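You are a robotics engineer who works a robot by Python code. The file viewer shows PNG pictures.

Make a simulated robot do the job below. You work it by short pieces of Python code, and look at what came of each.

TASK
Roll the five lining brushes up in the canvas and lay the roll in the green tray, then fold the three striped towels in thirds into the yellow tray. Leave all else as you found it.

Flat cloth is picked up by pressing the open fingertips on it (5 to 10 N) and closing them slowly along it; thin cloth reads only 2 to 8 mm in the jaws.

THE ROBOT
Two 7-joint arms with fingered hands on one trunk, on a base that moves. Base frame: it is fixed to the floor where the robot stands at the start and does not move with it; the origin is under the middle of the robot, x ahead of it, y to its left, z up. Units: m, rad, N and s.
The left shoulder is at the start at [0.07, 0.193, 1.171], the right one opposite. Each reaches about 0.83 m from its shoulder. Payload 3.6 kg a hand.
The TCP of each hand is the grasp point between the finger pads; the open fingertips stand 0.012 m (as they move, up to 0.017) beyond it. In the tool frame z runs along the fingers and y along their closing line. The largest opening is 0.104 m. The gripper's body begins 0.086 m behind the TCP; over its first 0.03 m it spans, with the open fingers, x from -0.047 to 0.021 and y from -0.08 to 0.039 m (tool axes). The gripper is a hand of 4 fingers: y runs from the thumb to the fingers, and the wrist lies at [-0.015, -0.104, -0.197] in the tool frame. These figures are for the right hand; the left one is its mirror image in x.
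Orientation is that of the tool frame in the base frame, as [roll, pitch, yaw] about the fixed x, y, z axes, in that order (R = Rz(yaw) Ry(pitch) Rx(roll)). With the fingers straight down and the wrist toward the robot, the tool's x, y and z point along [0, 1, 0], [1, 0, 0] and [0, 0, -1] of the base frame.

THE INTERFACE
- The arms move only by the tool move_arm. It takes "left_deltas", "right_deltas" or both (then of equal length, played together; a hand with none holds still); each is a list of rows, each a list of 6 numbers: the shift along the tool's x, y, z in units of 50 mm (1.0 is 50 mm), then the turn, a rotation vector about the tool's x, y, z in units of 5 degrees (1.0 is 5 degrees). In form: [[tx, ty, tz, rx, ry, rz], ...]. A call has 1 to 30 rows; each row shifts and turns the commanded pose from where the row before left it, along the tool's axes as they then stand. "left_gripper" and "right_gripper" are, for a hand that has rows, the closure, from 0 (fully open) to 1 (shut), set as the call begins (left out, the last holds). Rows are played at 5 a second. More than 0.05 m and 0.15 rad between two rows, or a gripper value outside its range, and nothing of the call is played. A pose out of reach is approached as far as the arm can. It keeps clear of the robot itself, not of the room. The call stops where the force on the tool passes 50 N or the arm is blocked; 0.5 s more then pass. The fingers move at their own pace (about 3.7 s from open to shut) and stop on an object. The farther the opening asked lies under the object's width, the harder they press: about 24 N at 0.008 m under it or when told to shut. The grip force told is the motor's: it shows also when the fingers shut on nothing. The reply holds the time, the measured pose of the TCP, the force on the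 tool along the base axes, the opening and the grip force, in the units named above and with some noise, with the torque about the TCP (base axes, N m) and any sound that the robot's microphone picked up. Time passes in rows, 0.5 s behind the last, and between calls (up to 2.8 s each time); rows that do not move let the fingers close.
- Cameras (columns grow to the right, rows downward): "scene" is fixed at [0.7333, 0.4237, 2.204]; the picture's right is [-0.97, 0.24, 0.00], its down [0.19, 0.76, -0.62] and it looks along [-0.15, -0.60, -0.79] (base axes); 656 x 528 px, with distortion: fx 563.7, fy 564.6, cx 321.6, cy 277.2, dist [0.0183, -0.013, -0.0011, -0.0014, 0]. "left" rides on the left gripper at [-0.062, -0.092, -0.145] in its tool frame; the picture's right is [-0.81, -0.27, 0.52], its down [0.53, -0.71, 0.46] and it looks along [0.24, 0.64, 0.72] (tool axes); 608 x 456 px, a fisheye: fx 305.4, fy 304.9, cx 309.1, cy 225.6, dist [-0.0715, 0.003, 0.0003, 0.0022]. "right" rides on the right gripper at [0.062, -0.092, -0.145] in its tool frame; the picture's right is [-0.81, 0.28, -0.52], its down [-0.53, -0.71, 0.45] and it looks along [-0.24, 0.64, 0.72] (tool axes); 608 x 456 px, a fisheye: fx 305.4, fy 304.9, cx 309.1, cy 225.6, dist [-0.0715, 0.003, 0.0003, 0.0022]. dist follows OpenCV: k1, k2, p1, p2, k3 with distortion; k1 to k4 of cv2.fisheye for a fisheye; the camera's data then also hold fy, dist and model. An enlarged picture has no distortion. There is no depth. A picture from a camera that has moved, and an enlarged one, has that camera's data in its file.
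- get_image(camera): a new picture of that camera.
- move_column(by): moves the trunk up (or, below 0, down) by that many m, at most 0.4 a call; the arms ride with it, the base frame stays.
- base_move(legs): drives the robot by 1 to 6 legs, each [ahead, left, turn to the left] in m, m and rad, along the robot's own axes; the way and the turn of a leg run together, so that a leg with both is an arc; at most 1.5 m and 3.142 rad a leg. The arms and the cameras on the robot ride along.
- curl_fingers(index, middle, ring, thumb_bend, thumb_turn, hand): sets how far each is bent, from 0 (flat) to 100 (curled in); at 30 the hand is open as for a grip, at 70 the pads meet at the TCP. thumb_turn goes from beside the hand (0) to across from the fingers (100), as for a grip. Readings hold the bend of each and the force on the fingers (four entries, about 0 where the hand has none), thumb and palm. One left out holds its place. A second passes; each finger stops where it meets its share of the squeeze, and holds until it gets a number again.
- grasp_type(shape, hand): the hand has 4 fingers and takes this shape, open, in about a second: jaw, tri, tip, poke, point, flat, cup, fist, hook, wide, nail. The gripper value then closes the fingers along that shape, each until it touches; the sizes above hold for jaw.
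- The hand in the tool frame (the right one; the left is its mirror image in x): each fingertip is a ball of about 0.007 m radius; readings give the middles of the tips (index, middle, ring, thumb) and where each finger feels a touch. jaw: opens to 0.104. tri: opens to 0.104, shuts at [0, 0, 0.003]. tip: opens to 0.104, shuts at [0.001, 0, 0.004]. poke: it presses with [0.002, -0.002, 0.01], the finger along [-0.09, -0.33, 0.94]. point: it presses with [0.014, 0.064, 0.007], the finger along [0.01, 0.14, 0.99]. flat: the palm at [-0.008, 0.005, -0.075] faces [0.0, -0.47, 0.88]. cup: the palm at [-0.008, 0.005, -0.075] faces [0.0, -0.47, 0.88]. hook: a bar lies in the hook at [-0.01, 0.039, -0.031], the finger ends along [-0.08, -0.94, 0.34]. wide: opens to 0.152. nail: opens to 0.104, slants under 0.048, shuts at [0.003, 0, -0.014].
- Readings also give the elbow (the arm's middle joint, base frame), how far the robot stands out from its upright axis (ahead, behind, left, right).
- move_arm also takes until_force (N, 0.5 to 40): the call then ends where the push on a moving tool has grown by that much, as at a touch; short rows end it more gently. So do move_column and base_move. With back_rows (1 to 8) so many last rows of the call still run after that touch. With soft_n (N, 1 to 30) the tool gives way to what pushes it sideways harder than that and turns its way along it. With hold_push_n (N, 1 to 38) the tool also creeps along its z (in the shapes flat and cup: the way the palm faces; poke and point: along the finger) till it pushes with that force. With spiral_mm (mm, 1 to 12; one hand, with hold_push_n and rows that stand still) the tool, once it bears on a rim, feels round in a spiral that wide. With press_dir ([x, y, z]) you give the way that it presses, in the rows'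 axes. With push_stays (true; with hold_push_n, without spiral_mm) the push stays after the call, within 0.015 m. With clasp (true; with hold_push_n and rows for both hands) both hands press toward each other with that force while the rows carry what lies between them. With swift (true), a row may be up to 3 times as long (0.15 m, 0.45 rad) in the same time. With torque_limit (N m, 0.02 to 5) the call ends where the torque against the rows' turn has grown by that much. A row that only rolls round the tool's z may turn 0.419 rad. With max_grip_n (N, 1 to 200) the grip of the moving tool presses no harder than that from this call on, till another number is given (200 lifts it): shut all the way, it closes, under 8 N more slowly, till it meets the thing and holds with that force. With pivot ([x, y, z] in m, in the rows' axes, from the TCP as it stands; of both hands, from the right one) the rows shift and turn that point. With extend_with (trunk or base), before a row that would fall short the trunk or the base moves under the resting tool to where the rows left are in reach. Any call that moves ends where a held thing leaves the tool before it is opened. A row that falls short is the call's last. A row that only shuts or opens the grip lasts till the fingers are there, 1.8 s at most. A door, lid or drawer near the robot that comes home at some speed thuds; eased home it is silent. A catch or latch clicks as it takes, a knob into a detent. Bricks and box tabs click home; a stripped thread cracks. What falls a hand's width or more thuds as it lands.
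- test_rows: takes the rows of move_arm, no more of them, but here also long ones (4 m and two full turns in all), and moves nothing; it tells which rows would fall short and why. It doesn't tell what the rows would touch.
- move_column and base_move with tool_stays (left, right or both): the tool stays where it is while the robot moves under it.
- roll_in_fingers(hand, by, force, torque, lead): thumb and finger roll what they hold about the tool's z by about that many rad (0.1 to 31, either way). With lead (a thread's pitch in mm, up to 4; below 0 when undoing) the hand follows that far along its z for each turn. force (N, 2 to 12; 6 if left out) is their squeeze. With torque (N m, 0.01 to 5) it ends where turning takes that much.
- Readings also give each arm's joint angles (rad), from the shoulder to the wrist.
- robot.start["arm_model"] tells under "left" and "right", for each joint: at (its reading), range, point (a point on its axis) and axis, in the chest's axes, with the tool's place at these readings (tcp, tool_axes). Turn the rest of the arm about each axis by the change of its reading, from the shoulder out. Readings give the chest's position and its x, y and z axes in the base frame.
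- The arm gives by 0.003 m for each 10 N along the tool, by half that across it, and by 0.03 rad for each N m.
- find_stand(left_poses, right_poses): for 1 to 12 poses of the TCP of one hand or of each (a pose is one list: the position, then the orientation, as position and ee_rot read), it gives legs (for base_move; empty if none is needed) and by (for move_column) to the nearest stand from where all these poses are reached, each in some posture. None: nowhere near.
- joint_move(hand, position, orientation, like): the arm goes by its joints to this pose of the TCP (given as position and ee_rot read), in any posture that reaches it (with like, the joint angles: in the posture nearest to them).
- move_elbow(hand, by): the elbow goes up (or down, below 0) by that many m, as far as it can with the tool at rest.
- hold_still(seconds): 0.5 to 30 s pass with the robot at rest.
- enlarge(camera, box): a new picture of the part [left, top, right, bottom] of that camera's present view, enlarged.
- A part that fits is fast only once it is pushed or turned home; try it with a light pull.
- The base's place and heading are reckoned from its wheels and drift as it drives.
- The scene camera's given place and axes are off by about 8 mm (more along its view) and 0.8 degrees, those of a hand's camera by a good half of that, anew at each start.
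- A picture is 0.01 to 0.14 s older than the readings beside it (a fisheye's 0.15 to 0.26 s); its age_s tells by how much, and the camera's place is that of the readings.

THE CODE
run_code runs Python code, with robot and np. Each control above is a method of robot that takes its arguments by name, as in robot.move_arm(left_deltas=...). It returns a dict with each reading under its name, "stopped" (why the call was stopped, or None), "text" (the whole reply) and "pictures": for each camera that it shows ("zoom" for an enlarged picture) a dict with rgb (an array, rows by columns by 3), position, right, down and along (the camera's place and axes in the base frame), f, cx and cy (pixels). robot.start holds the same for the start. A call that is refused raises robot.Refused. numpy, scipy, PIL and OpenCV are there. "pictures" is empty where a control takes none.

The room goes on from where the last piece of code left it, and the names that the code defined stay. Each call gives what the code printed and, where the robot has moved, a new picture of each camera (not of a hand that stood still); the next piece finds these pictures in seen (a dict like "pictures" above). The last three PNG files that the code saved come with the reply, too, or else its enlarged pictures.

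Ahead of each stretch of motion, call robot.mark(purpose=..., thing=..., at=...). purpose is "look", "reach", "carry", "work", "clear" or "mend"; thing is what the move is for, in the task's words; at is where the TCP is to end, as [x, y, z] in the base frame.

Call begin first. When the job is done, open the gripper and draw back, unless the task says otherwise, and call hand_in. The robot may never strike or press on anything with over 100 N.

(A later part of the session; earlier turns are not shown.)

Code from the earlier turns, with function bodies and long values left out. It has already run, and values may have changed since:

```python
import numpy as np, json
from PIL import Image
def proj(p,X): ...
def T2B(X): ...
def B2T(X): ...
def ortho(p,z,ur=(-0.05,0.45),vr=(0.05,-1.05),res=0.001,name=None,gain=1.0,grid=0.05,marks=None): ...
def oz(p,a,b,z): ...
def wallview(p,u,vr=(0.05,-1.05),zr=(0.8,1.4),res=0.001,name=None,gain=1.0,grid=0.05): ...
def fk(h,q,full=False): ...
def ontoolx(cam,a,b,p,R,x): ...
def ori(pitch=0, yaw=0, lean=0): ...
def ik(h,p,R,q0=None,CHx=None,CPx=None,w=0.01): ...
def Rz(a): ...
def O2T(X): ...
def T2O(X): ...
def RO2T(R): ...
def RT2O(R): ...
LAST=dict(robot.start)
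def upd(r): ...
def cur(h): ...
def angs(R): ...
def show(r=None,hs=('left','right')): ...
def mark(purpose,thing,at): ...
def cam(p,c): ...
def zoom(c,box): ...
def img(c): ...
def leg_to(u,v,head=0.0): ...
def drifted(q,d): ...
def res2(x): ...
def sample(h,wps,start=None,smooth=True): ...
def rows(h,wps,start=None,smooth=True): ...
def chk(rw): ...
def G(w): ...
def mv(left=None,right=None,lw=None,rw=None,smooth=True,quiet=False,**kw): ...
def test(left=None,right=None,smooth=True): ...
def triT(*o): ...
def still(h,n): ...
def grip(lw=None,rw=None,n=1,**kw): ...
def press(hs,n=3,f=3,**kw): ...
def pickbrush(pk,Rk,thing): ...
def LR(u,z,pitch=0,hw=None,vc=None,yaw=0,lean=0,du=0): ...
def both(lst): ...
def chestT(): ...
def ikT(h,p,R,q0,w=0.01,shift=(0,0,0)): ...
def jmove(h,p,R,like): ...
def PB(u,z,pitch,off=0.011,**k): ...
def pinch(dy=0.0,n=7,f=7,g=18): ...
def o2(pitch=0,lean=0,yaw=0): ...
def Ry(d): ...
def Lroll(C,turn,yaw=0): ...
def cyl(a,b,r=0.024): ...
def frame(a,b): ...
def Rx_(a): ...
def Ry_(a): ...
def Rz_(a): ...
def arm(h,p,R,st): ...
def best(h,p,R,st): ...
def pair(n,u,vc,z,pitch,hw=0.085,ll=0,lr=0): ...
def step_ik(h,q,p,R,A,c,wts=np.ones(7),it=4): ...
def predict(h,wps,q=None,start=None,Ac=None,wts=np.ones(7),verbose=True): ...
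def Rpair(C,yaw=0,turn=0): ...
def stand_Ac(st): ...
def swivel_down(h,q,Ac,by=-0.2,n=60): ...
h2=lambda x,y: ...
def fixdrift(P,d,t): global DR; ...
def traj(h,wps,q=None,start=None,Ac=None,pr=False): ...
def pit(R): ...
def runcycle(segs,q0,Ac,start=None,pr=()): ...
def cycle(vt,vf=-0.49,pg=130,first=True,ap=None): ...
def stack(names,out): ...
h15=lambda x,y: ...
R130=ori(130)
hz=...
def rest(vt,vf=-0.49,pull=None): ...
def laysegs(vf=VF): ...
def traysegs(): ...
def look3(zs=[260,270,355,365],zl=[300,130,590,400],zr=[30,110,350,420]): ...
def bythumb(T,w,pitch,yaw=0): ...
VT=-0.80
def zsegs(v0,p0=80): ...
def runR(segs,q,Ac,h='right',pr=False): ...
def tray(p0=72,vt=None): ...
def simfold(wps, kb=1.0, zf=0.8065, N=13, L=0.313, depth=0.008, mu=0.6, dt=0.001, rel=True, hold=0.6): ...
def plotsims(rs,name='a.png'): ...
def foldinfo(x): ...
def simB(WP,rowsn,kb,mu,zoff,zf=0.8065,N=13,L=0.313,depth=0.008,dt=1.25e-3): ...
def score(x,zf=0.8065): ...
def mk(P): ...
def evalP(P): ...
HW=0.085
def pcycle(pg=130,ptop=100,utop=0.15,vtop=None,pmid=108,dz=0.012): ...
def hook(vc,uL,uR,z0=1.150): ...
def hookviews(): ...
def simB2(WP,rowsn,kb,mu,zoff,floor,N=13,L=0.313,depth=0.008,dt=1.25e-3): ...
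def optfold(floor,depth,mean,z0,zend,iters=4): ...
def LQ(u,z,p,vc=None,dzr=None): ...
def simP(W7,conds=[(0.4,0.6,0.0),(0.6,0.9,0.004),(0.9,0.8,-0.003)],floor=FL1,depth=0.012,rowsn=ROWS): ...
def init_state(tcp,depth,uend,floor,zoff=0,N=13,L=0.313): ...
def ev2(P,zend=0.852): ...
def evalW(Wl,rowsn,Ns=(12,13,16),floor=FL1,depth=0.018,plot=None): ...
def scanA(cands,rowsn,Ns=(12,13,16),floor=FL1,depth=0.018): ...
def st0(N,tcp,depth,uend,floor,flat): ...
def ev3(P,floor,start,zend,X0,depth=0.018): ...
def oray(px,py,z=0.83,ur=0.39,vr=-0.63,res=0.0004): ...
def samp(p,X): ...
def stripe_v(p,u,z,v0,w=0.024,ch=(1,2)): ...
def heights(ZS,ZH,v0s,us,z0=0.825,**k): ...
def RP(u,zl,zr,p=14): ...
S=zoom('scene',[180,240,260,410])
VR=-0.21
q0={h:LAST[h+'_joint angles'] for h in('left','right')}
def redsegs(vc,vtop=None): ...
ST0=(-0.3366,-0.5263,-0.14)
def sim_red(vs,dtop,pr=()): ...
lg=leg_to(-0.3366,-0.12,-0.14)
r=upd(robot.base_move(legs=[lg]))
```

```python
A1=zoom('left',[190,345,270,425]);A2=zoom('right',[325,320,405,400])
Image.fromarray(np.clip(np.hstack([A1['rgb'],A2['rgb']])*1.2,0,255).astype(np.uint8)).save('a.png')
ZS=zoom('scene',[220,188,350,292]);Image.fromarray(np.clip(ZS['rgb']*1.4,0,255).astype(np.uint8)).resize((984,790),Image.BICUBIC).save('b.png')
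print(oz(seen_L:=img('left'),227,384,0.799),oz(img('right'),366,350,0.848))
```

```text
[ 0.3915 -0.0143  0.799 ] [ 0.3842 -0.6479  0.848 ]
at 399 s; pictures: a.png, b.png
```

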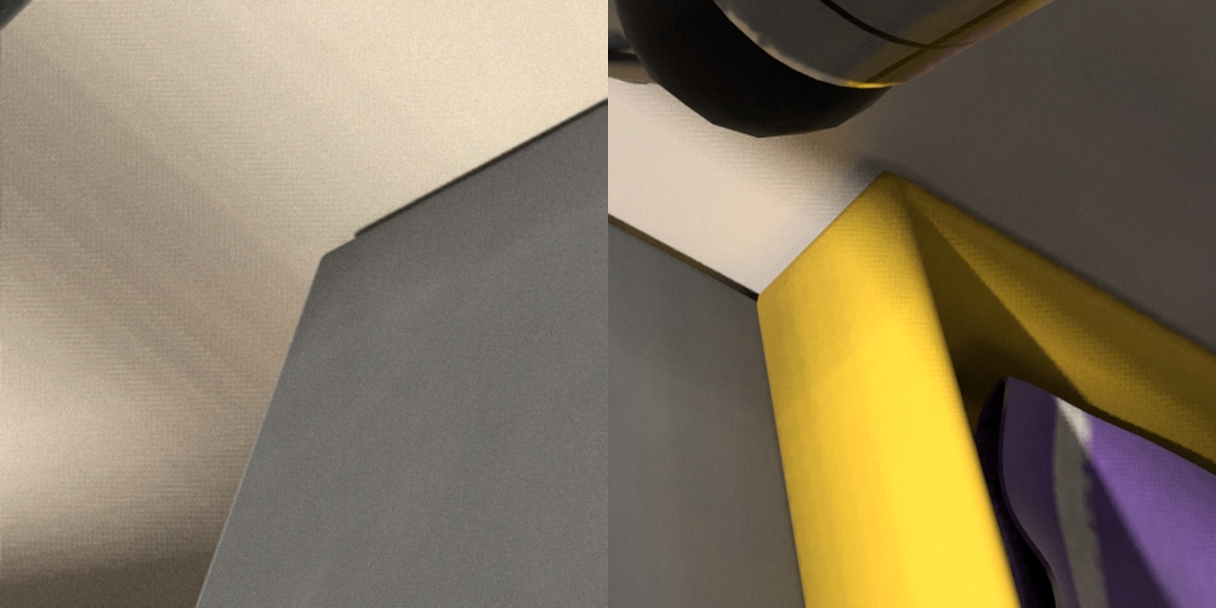

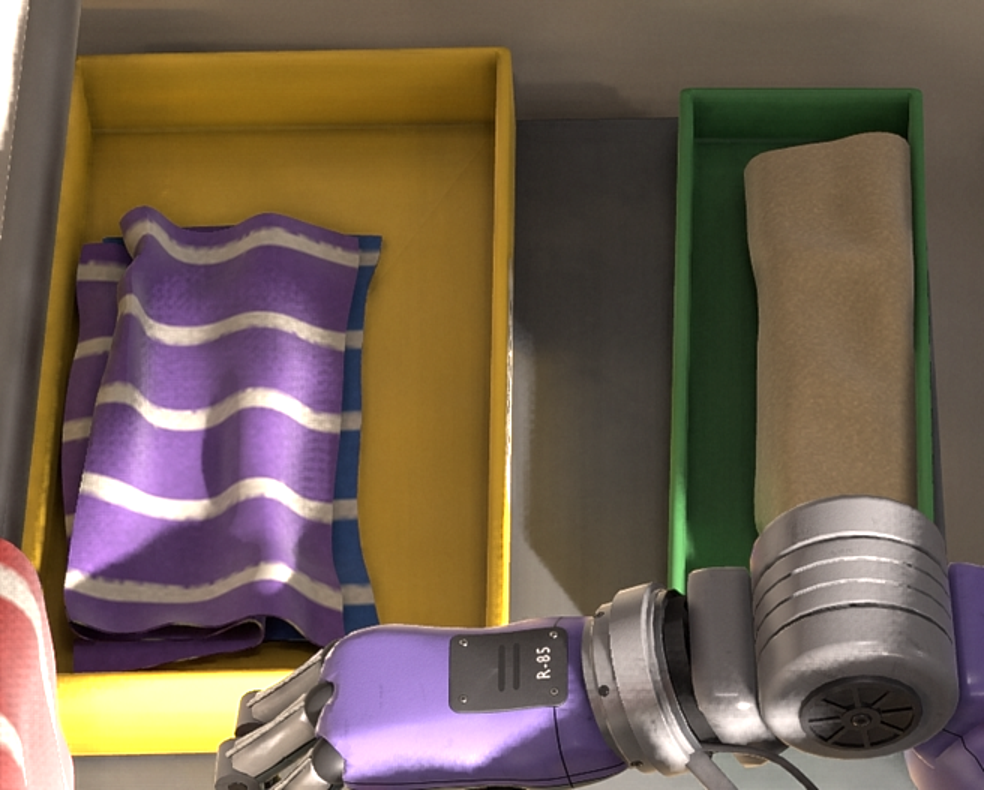

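```python
a=oz(A1,322,257,0.799);b=oz(A2,886-608,173,0.848);c=oz(A2,758-608,297,0.799)
print(a,b,c)
L_=img('left');R_=img('right')
print([oz(R_,*p,0.799).round(3) for p in[(30,155),(100,212),(200,283),(300,345)]])
print([oz(L_,*p,0.799).round(3) for p in[(300,357),(400,301),(500,228)]])
print([oz(L_,*p,0.799).round(3) for p in[(215,425),(207,453)]])
S=img('scene');Zs=zoom('scene',[185,470,245,520]);Image.fromarray(Zs['rgb']).save('a.png')
print(oz(ZS,*h15(500,655),0.85),oz(ZS,*h15(82,62),0.85),oz(ZS,*h15(508,50),0.85))
```

```text
[ 0.3886 -0.0143  0.799 ] [ 0.393  -0.6503  0.848 ] [ 0.3944 -0.6507  0.799 ]
[array([ 0.394, -0.086,  0.799]), array([ 0.408, -0.254,  0.799]), array([ 0.409, -0.422,  0.799]), array([ 0.397, -0.575,  0.799])]
[array([ 0.388, -0.162,  0.799]), array([ 0.397, -0.316,  0.799]), array([ 0.408, -0.478,  0.799])]
[array([ 0.304, -0.015,  0.799]), array([ 0.25 , -0.014,  0.799])]
[ 0.1869 -0.6426  0.85  ] [ 0.3811 -0.9871  0.85  ] [ 0.1892 -0.9892  0.85  ]
at 399 s; pictures: a.png
```

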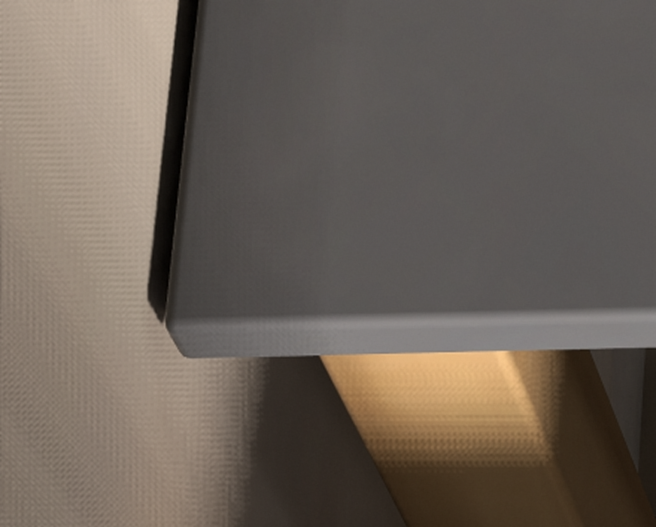

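```python
fixdrift((0.3886,-0.0143),-0.0086,(-0.002,0.0138))
A1=zoom('left',[190,345,270,425]);A2=zoom('right',[325,320,405,400])
print(oz(A1,322,257,0.799),oz(A2,886-608,173,0.848));print(cur('left')[0],cur('right')[0],O2T([*LAST['robot x, y, heading'][:2],0]))
vc0=(cur('left')[0][1]+cur('right')[0][1])/2
seg=[(LR(0.222,1.03,66,vc=VR*0.6+vc0*0.4),6),(LR(0.238,1.145,130,vc=VR),10)]
runcycle({'appr':seg},{h:LAST[h+'_joint angles'] for h in('left','right')},chestT())
go=both(seg)
if 'every row' in test(**go)['text']:
    r=mv(**go,lw=0.035,rw=0.035)
```

```text
[ 0.0056  0.0014  0.     -0.0297]
[ 0.3866 -0.0005  0.799 ] [ 0.3855 -0.6365  0.848 ]
[ 0.2454 -0.2851  0.9602] [ 0.2449 -0.4551  0.9596] [-0.3405 -0.1103  0.    ]
l appr   [ 1.8   0.39 -1.97  1.42 -1.52 -2.01  1.97] el [0.06 0.12 1.08] elv 0.04 elz 1.07 wrz 0.94 e 0.000 m 0.00 dq 0.12
r appr   [ 0.94 -0.04 -0.18  1.34  0.06  1.13 -0.04] el [-0.13 -0.32  0.9 ] elv -0.45 elz 0.86 wrz 0.94 e 0.000 m 0.37 dq 0.16
L (16, 0.0234, 0.112)
R (16, 0.0234, 0.112)
every row is in reach
left fingertips at the last pose, as now bent (base frame): [[0.746, -0.146, 1.159], [0.749, -0.13, 1.159], [0.749, -0.112, 1.156], [0.766, -0.144, 1.135]]
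right fingertips at the last pose, as now bent (base frame): [[0.718, -0.301, 1.158], [0.714, -0.318, 1.159], [0.708, -0.334, 1.156], [0.735, -0.311, 1.135]]
t 402.4 stopped None
  left [ 0.2372 -0.1249  1.1449] pitch/yaw/lean [130.   -0.    0.1] w 0.0336 gf 0.1 F [ 5.3 -4.8 -2.2] ff [0.0, 0.1, 0.1, 0.0, 0.0, 0.0]
     q [1.536, 0.435, -1.553, 1.426, -1.806, -1.742, 1.997] elbow [0.03 0.14 1.02]
  right [ 0.2378 -0.2937  1.1448] pitch/yaw/lean [130.   -0.1  -0.1] w 0.0344 gf 0.2 F [-0.5 -0.   0.1] ff [0.0, 0.0, 0.1, 0.1, 0.0, 0.1]
     q [0.956, 0.031, -0.269, 1.335, 0.178, 1.136, -0.127] elbow [-0.13 -0.34  0.91]
at 402 s; pictures: scene, right, left, 671_zoom.png, 672_zoom.png
```

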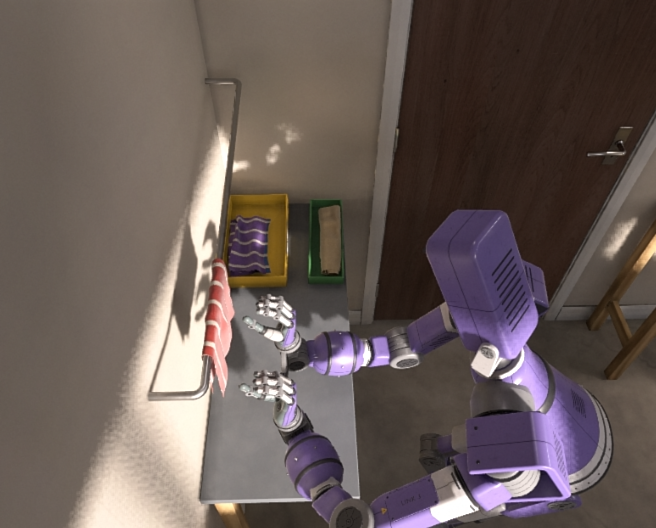

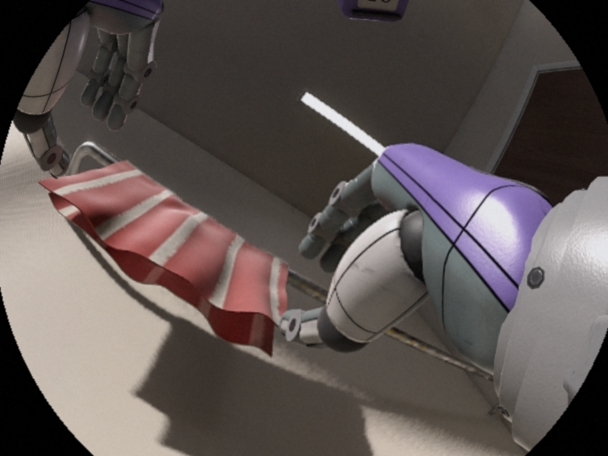

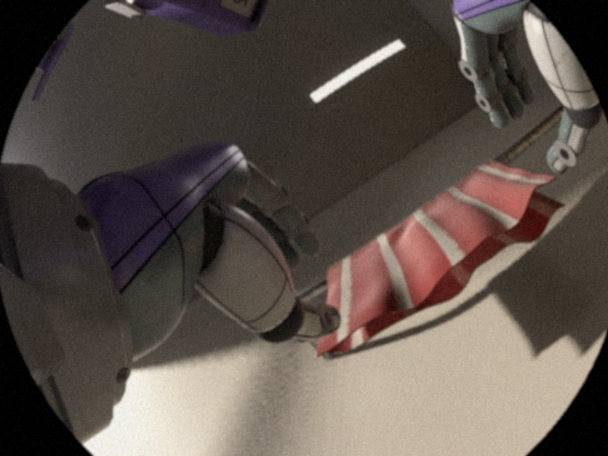

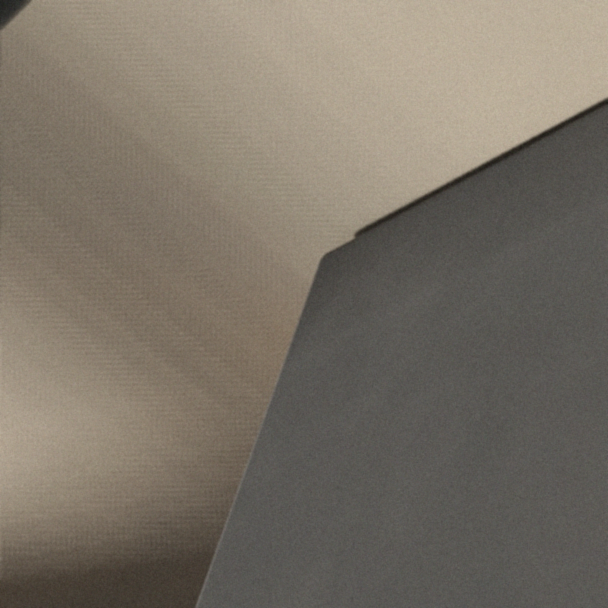

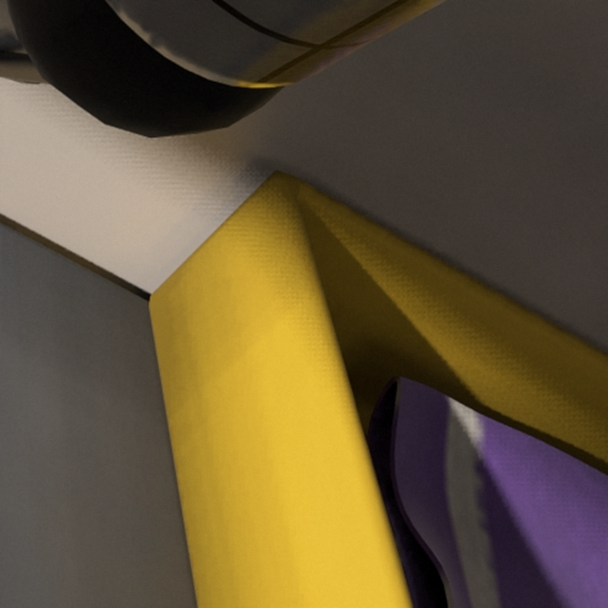

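```python
ZL=zoom('left',[300,140,600,370]);ZR=zoom('right',[20,140,320,370]);ZS=zoom('scene',[195,300,265,405])
kw=dict(ur=(0.24,0.34),vr=(-0.06,-0.36),res=0.0003,grid=0.01,gain=1.4)
ortho(ZL,1.150,name='l.png',**kw);ortho(ZR,1.150,name='r.png',**kw);ortho(ZS,1.150,name='s.png',**{**kw,'gain':1.0});stack(['l.png','r.png','s.png'],'a.png')
ortho(ZL,1.165,name='l.png',**kw);ortho(ZR,1.165,name='r.png',**kw);stack(['l.png','r.png'],'b.png')
Image.fromarray(np.clip(np.hstack([ZL['rgb'],ZR['rgb']])*1.4,0,255).astype(np.uint8)).save('c.png')
print(B2T(ZL['position']),B2T(ZR['position']))
```

```text
[ 0.1885 -0.1825  0.9817] [ 0.1871 -0.2334  0.9841]
at 402 s; pictures: r.png, b.png, c.png
```

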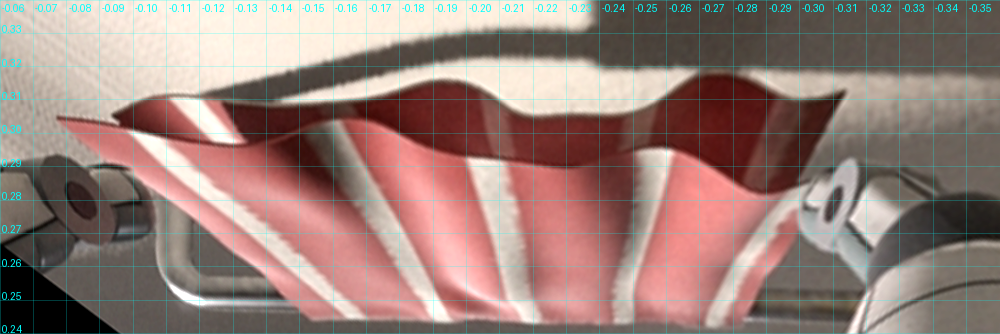

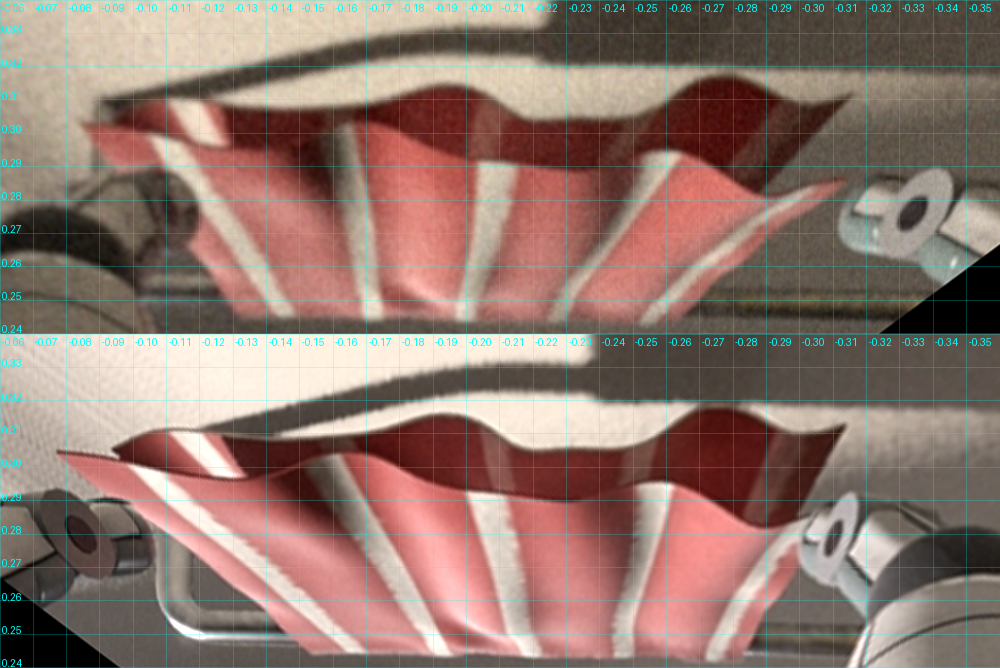

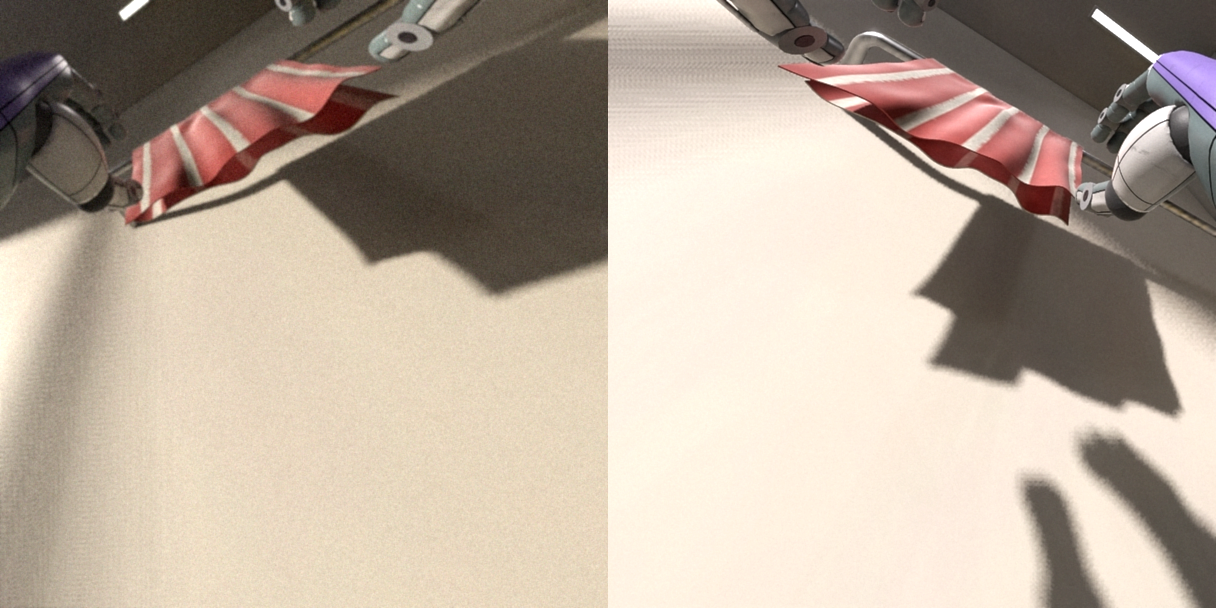

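```python
ortho(ZL,1.150,name='l.png',**kw);ortho(ZR,1.150,name='r.png',**kw);ortho(ZS,1.150,name='s.png',**{**kw,'gain':1.0});stack(['l.png','r.png','s.png'],'a.png')
Image.fromarray(np.clip(ZS['rgb']*1.1,0,255).astype(np.uint8)).resize((984,790),Image.BICUBIC).save('b.png')
Image.open('a.png').save('c.png')
```

```text
at 402 s; pictures: a.png, b.png, c.png
```

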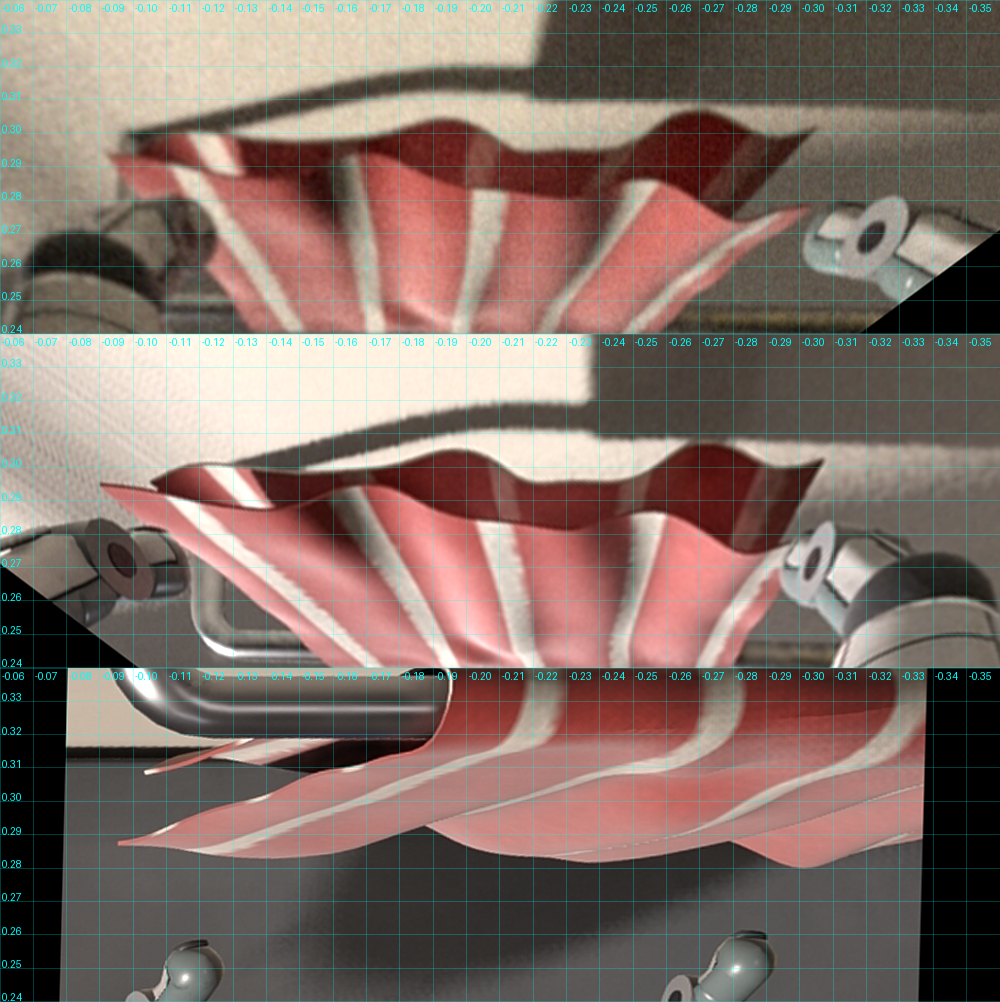

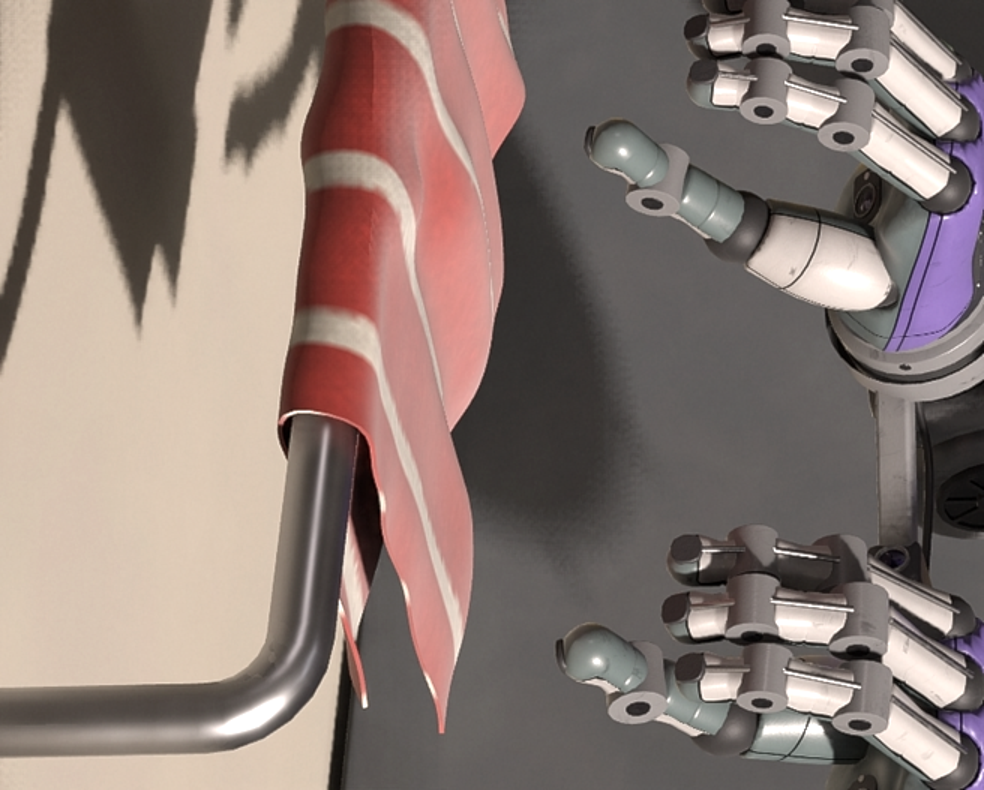

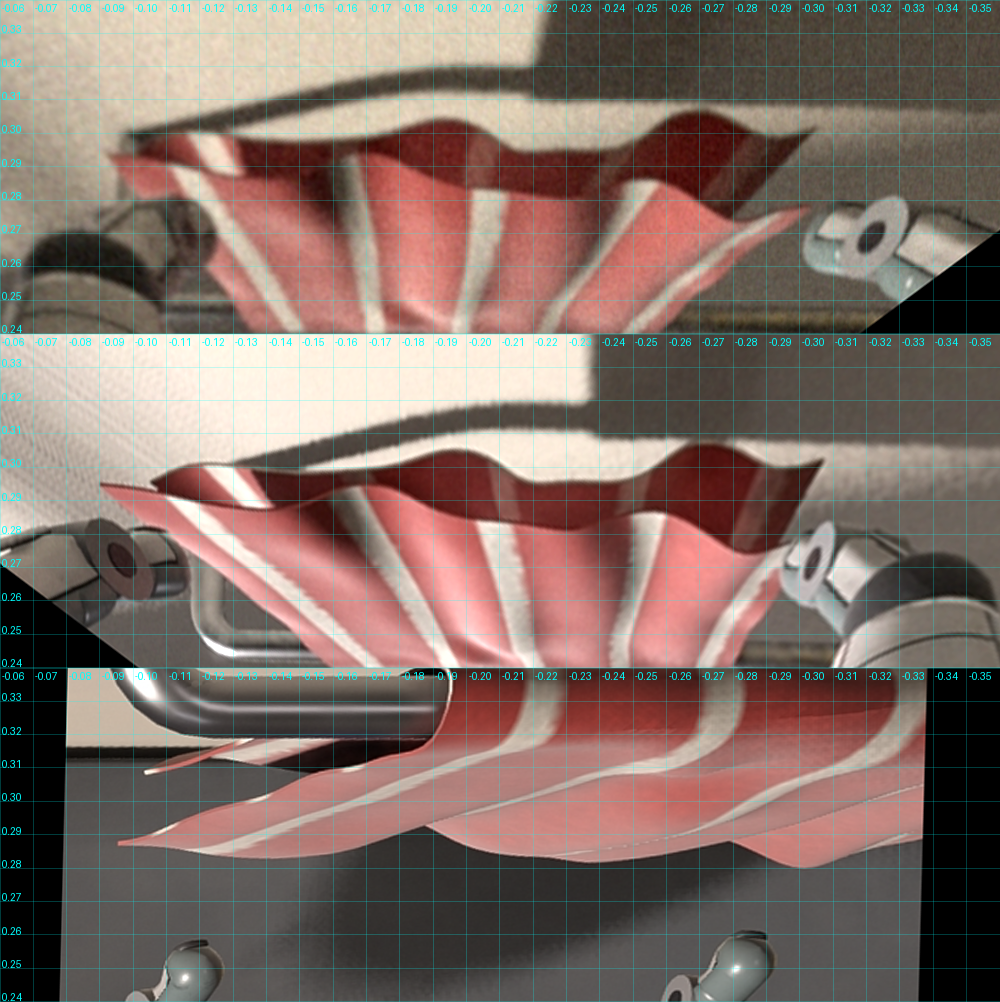

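```python
def opx(p,px,py,z=1.15,ur=0.34,vr=-0.06,res=0.0003): return (p,*proj(p,T2B(np.array([[ur-py*res,vr-px*res,z]])))[0])
print('front-left',triT(opx(ZL,110,156),opx(ZS,118,175)),triT(opx(ZR,100,149),opx(ZS,118,175)),triT(opx(ZR,100,149),opx(ZL,110,156)))
print('back-left',triT(opx(ZR,152,150),opx(ZS,145,104)))
print('stripe1',triT(opx(ZL,183,167),opx(ZS,208,186)),triT(opx(ZR,181,166),opx(ZS,208,186)))
print('back-right',triT(opx(ZR,825,126),opx(ZL,815,129)))
print('stripe4',triT(opx(ZR,650,180),opx(ZL,643,181)),'stripe3',triT(opx(ZR,494,188),opx(ZL,488,190)))
Zs2=zoom('scene',[205,255,255,345]);Image.fromarray(np.clip(Zs2['rgb']*1.1,0,255).astype(np.uint8)).resize((984,790),Image.BICUBIC).save('a.png')
ortho(ZR,1.312,ur=(0.27,0.33),vr=(-0.06,-0.36),res=0.0003,grid=0.01,gain=1.4,name='b.png')
```

```text
front-left (array([ 0.2887, -0.0977,  1.1431]), [0.0009, 0.0009]) (array([ 0.289 , -0.0994,  1.1402]), [0.0008, 0.0008]) (array([ 0.2893, -0.097 ,  1.1422]), [0.0008, 0.0008])
back-left (array([ 0.3052, -0.0947,  1.1657]), [0.001, 0.001])
stripe1 (array([ 0.2853, -0.1209,  1.1448]), [0.0037, 0.0037]) (array([ 0.2849, -0.1236,  1.1418]), [0.0028, 0.0028])
back-right (array([ 0.3082, -0.3115,  1.1594]), [0.0005, 0.0005])
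stripe4 (array([ 0.29  , -0.2559,  1.157 ]), [0.0002, 0.0002]) stripe3 (array([ 0.2867, -0.2073,  1.156 ]), [0.0003, 0.0003])
at 402 s; pictures: a.png, b.png
```

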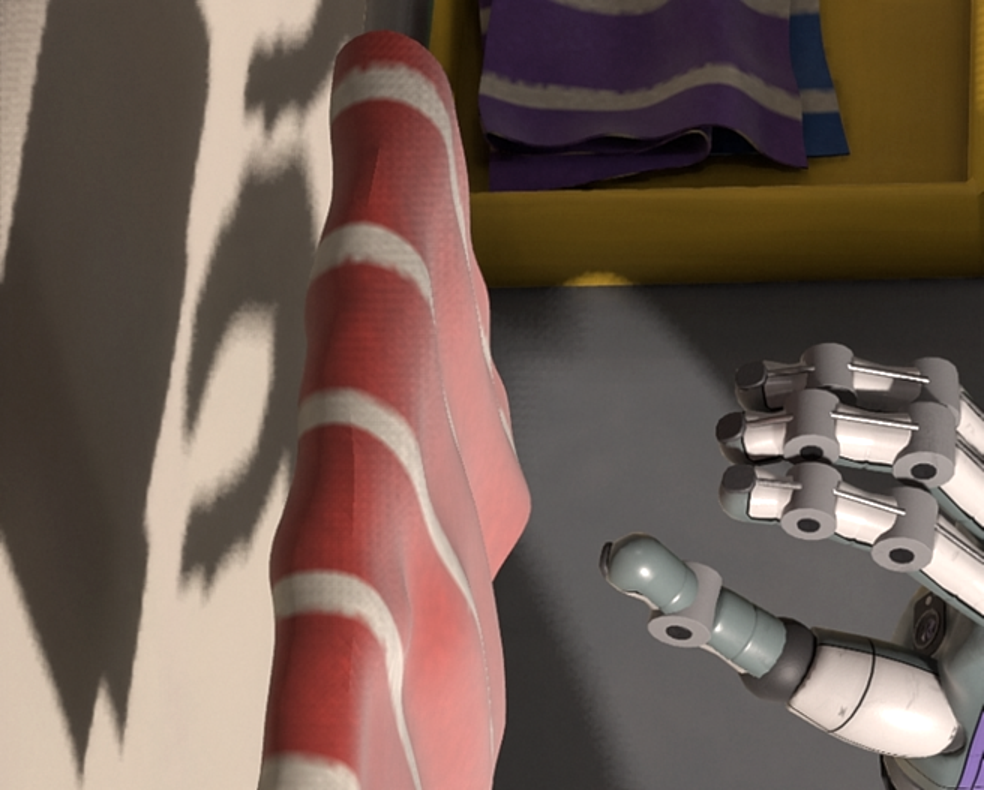

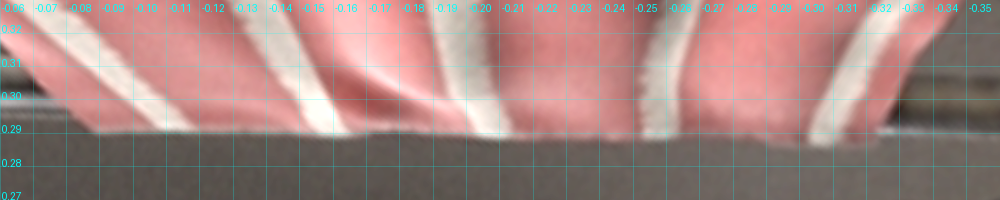

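```python
A=zoom('left',[490,150,580,240]);B=zoom('right',[225,275,305,365])
Image.fromarray(np.clip(np.hstack([A['rgb'],B['rgb']])*1.4,0,255).astype(np.uint8)).save('a.png')
for px in[(530,497),(527,520),(505,425)]:
    print(px,[oz(Zs2,*h15(*px),z).round(3) for z in(1.15,1.16,1.17)])
for z in(1.15,1.16,1.17): print(z,oz(*opx(ZR,757,219),z).round(3),oz(*opx(ZL,735,219),z).round(3),oz(*opx(ZL,810,210),z).round(3))
print(triT(opx(ZR,757,219),(Zs2,*h15(530,497))),triT(opx(ZL,738,219),(Zs2,*h15(530,497))))
```

```text
(530, 497) [array([ 0.281, -0.304,  1.15 ]), array([ 0.279, -0.298,  1.16 ]), array([ 0.277, -0.291,  1.17 ])]
(527, 520) [array([ 0.281, -0.297,  1.15 ]), array([ 0.279, -0.291,  1.16 ]), array([ 0.277, -0.284,  1.17 ])]
(505, 425) [array([ 0.289, -0.327,  1.15 ]), array([ 0.287, -0.32 ,  1.16 ]), array([ 0.285, -0.313,  1.17 ])]
1.15 [ 0.274 -0.287  1.15 ] [ 0.274 -0.28   1.15 ] [ 0.277 -0.303  1.15 ]
1.16 [ 0.28 -0.29  1.16] [ 0.279 -0.286  1.16 ] [ 0.282 -0.31   1.16 ]
1.17 [ 0.285 -0.294  1.17 ] [ 0.284 -0.292  1.17 ] [ 0.288 -0.317  1.17 ]
(array([ 0.2797, -0.2929,  1.1644]), [0.0023, 0.0023]) (array([ 0.2799, -0.2918,  1.1661]), [0.0027, 0.0027])
at 402 s; pictures: a.png
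```

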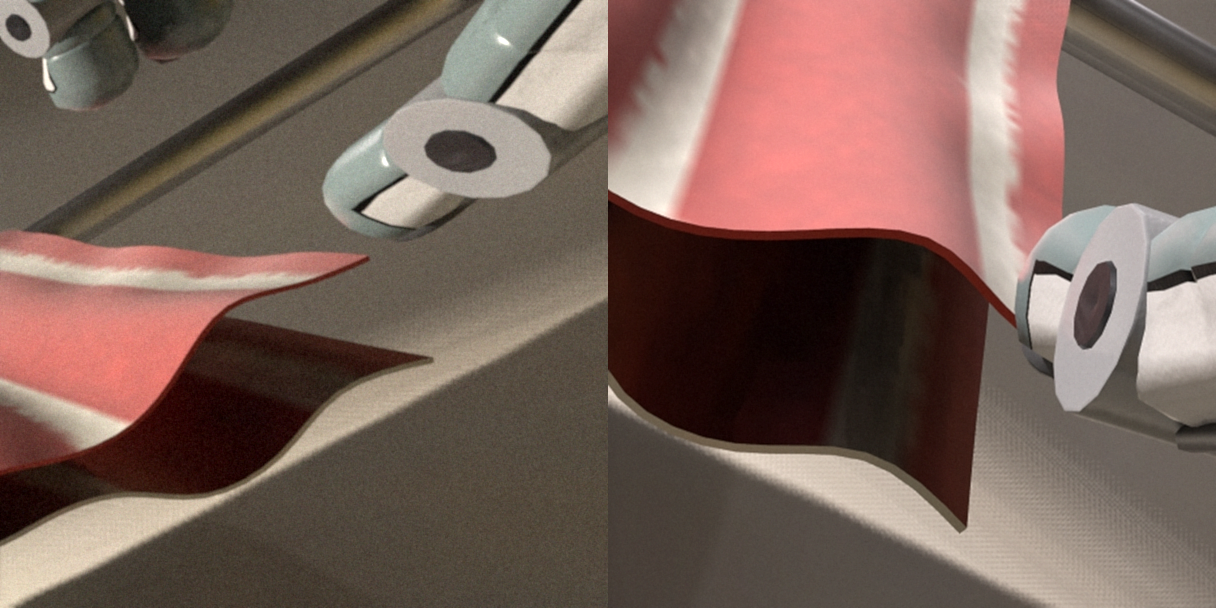

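```python
VR=-0.207
f=lambda u,v,z0:[([u,v,z0+0.002],R130,4),([u,v,z0+0.020],R130,2),([u-0.007,v,z0+0.025],R130,2)]
go=dict(left=f(0.281,VR+HW,1.143),right=f(0.277,VR-HW,1.163))
if 'every row' in test(**go)['text']:
    r=mv(**go);hookviews()
    ZS=zoom('scene',[195,300,265,405]);Image.fromarray(np.clip(ZS['rgb']*1.1,0,255).astype(np.uint8)).resize((984,790),Image.BICUBIC).save('c.png')
```

```text
L (8, 0.0171, 0.0)
R (8, 0.0157, 0.001)
every row is in reach
left fingertips at the last pose, as now bent (base frame): [[0.777, -0.149, 1.19], [0.78, -0.133, 1.19], [0.78, -0.115, 1.187], [0.809, -0.149, 1.151]]
right fingertips at the last pose, as now bent (base frame): [[0.743, -0.304, 1.21], [0.74, -0.321, 1.209], [0.734, -0.337, 1.207], [0.773, -0.316, 1.17]]
t 404.4 stopped None
  left [ 0.275  -0.1215  1.1683] pitch/yaw/lean [129.8  -0.    0.1] w 0.0336 gf 0.0 F [ 5.1 -4.7 -1.9] ff [0.0, 0.0, 0.0, 0.0, 0.0, 0.0]
     q [1.583, 0.405, -1.504, 1.311, -1.761, -1.684, 2.094] elbow [0.04 0.13 1.04]
  right [ 0.2704 -0.293   1.1882] pitch/yaw/lean [129.8  -0.2  -0.1] w 0.0344 gf 0.1 F [-0.5  0.4 -0.2] ff [0.1, 0.1, 0.1, 0.0, 0.0, 0.0]
     q [1.089, 0.005, -0.257, 1.267, 0.182, 1.063, -0.124] elbow [-0.1  -0.33  0.93]
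at 405 s; pictures: scene, right, left, a.png, b.png, c.png
```

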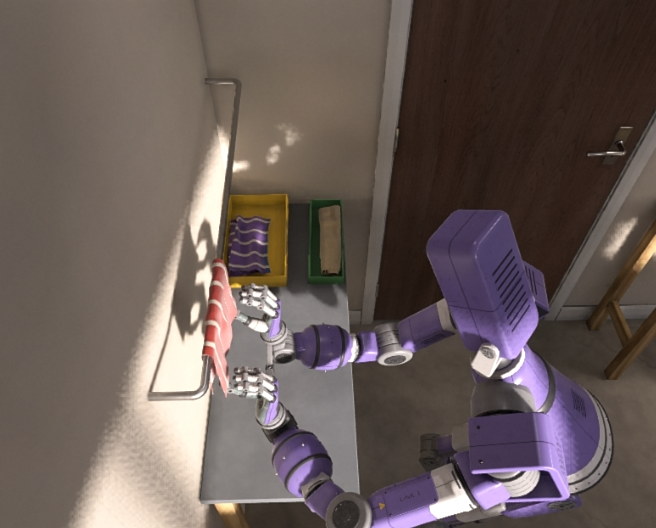

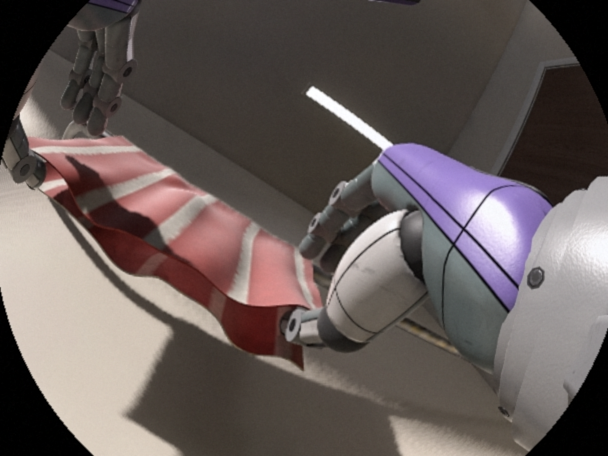

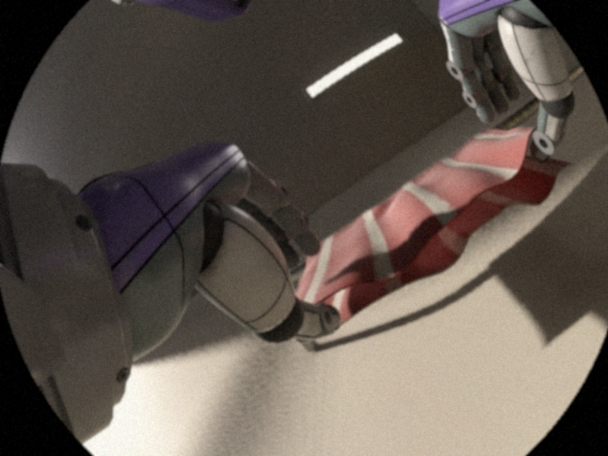

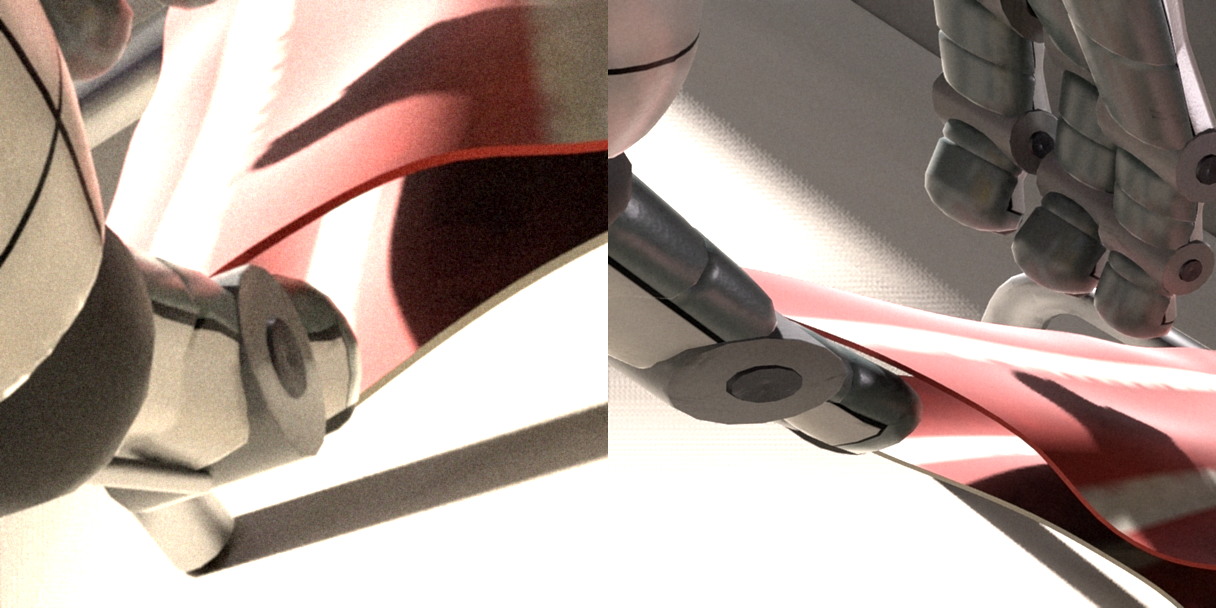

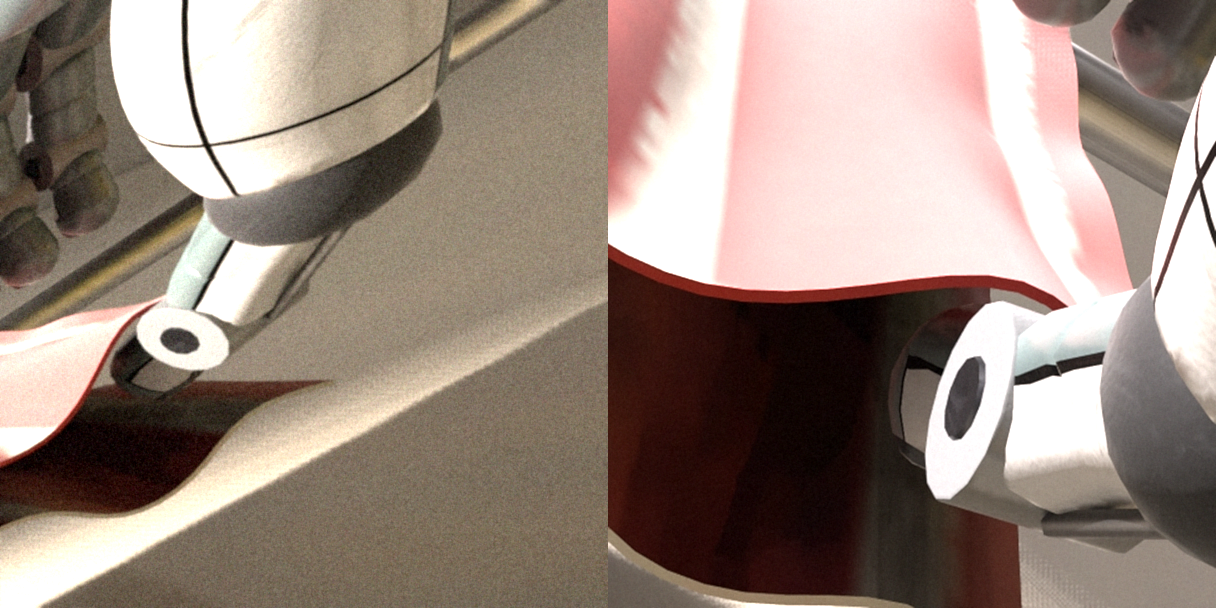

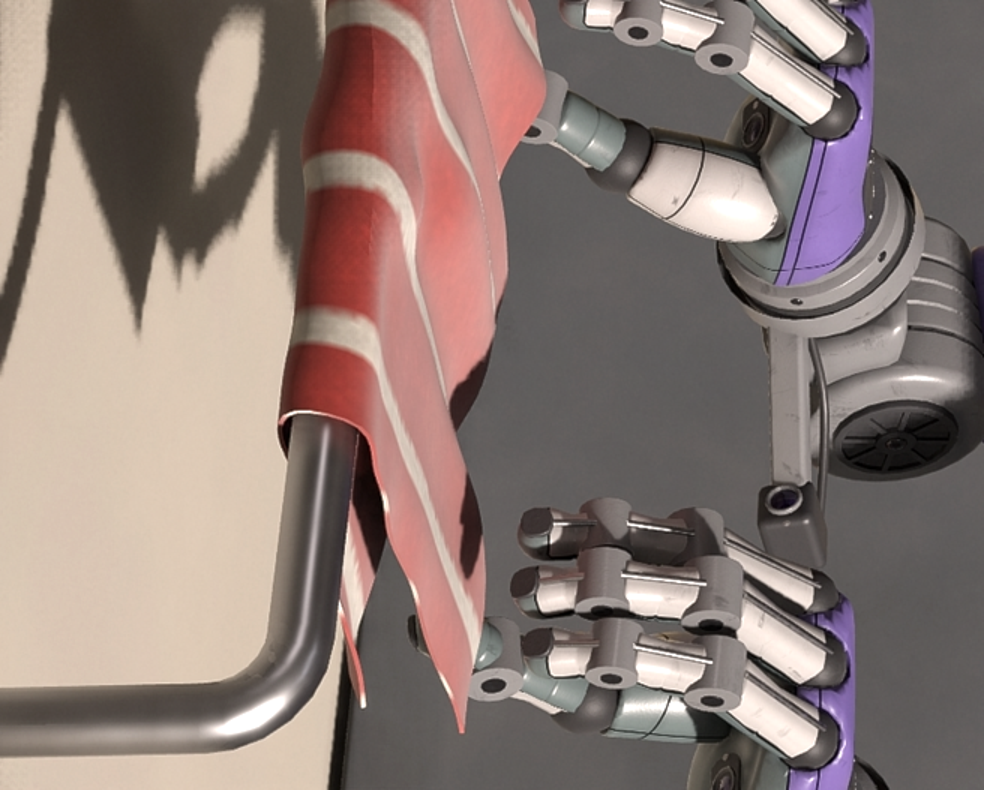

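```python
go=dict(left=[([0.266,VR+HW,1.168],R130,8)],right=[([0.262,VR-HW,1.188],R130,8)])
r=mv(**go,lw=0,rw=0,max_grip_n=18)
hz(g=1.3,nm='b.png')
A1=zoom('left',[490,85,580,175]);A3=zoom('right',[20,105,110,195])
Image.fromarray(np.clip(np.hstack([A3['rgb']*1.6,A1['rgb']*1.6]),0,255).astype(np.uint8)).save('a.png')
ZS=zoom('scene',[195,300,265,405]);Image.fromarray(np.clip(ZS['rgb']*1.1,0,255).astype(np.uint8)).resize((984,790),Image.BICUBIC).save('c.png')
```

```text
t 406.8 stopped None
  left [ 0.2656 -0.122   1.1674] pitch/yaw/lean [130.4  -0.    0. ] w 0.0 gf 18.1 F [ 5.3 -4.8 -1.6] ff [0.0, 0.0, 0.1, 0.1, 0.1, 0.1]
     q [1.574, 0.415, -1.508, 1.346, -1.778, -1.693, 2.07] elbow [0.03 0.13 1.03]
  right [ 0.2617 -0.2918  1.1886] pitch/yaw/lean [129.8   0.5   0.4] w 0.0 gf 17.8 F [-0.5  0.4  0.1] ff [0.0, 0.0, 0.0, 0.1, 0.0, 0.1]
     q [1.059, 0.005, -0.257, 1.316, 0.187, 1.044, -0.122] elbow [-0.11 -0.33  0.92]
at 407 s; pictures: scene, right, left, b.png, a.png, c.png
```

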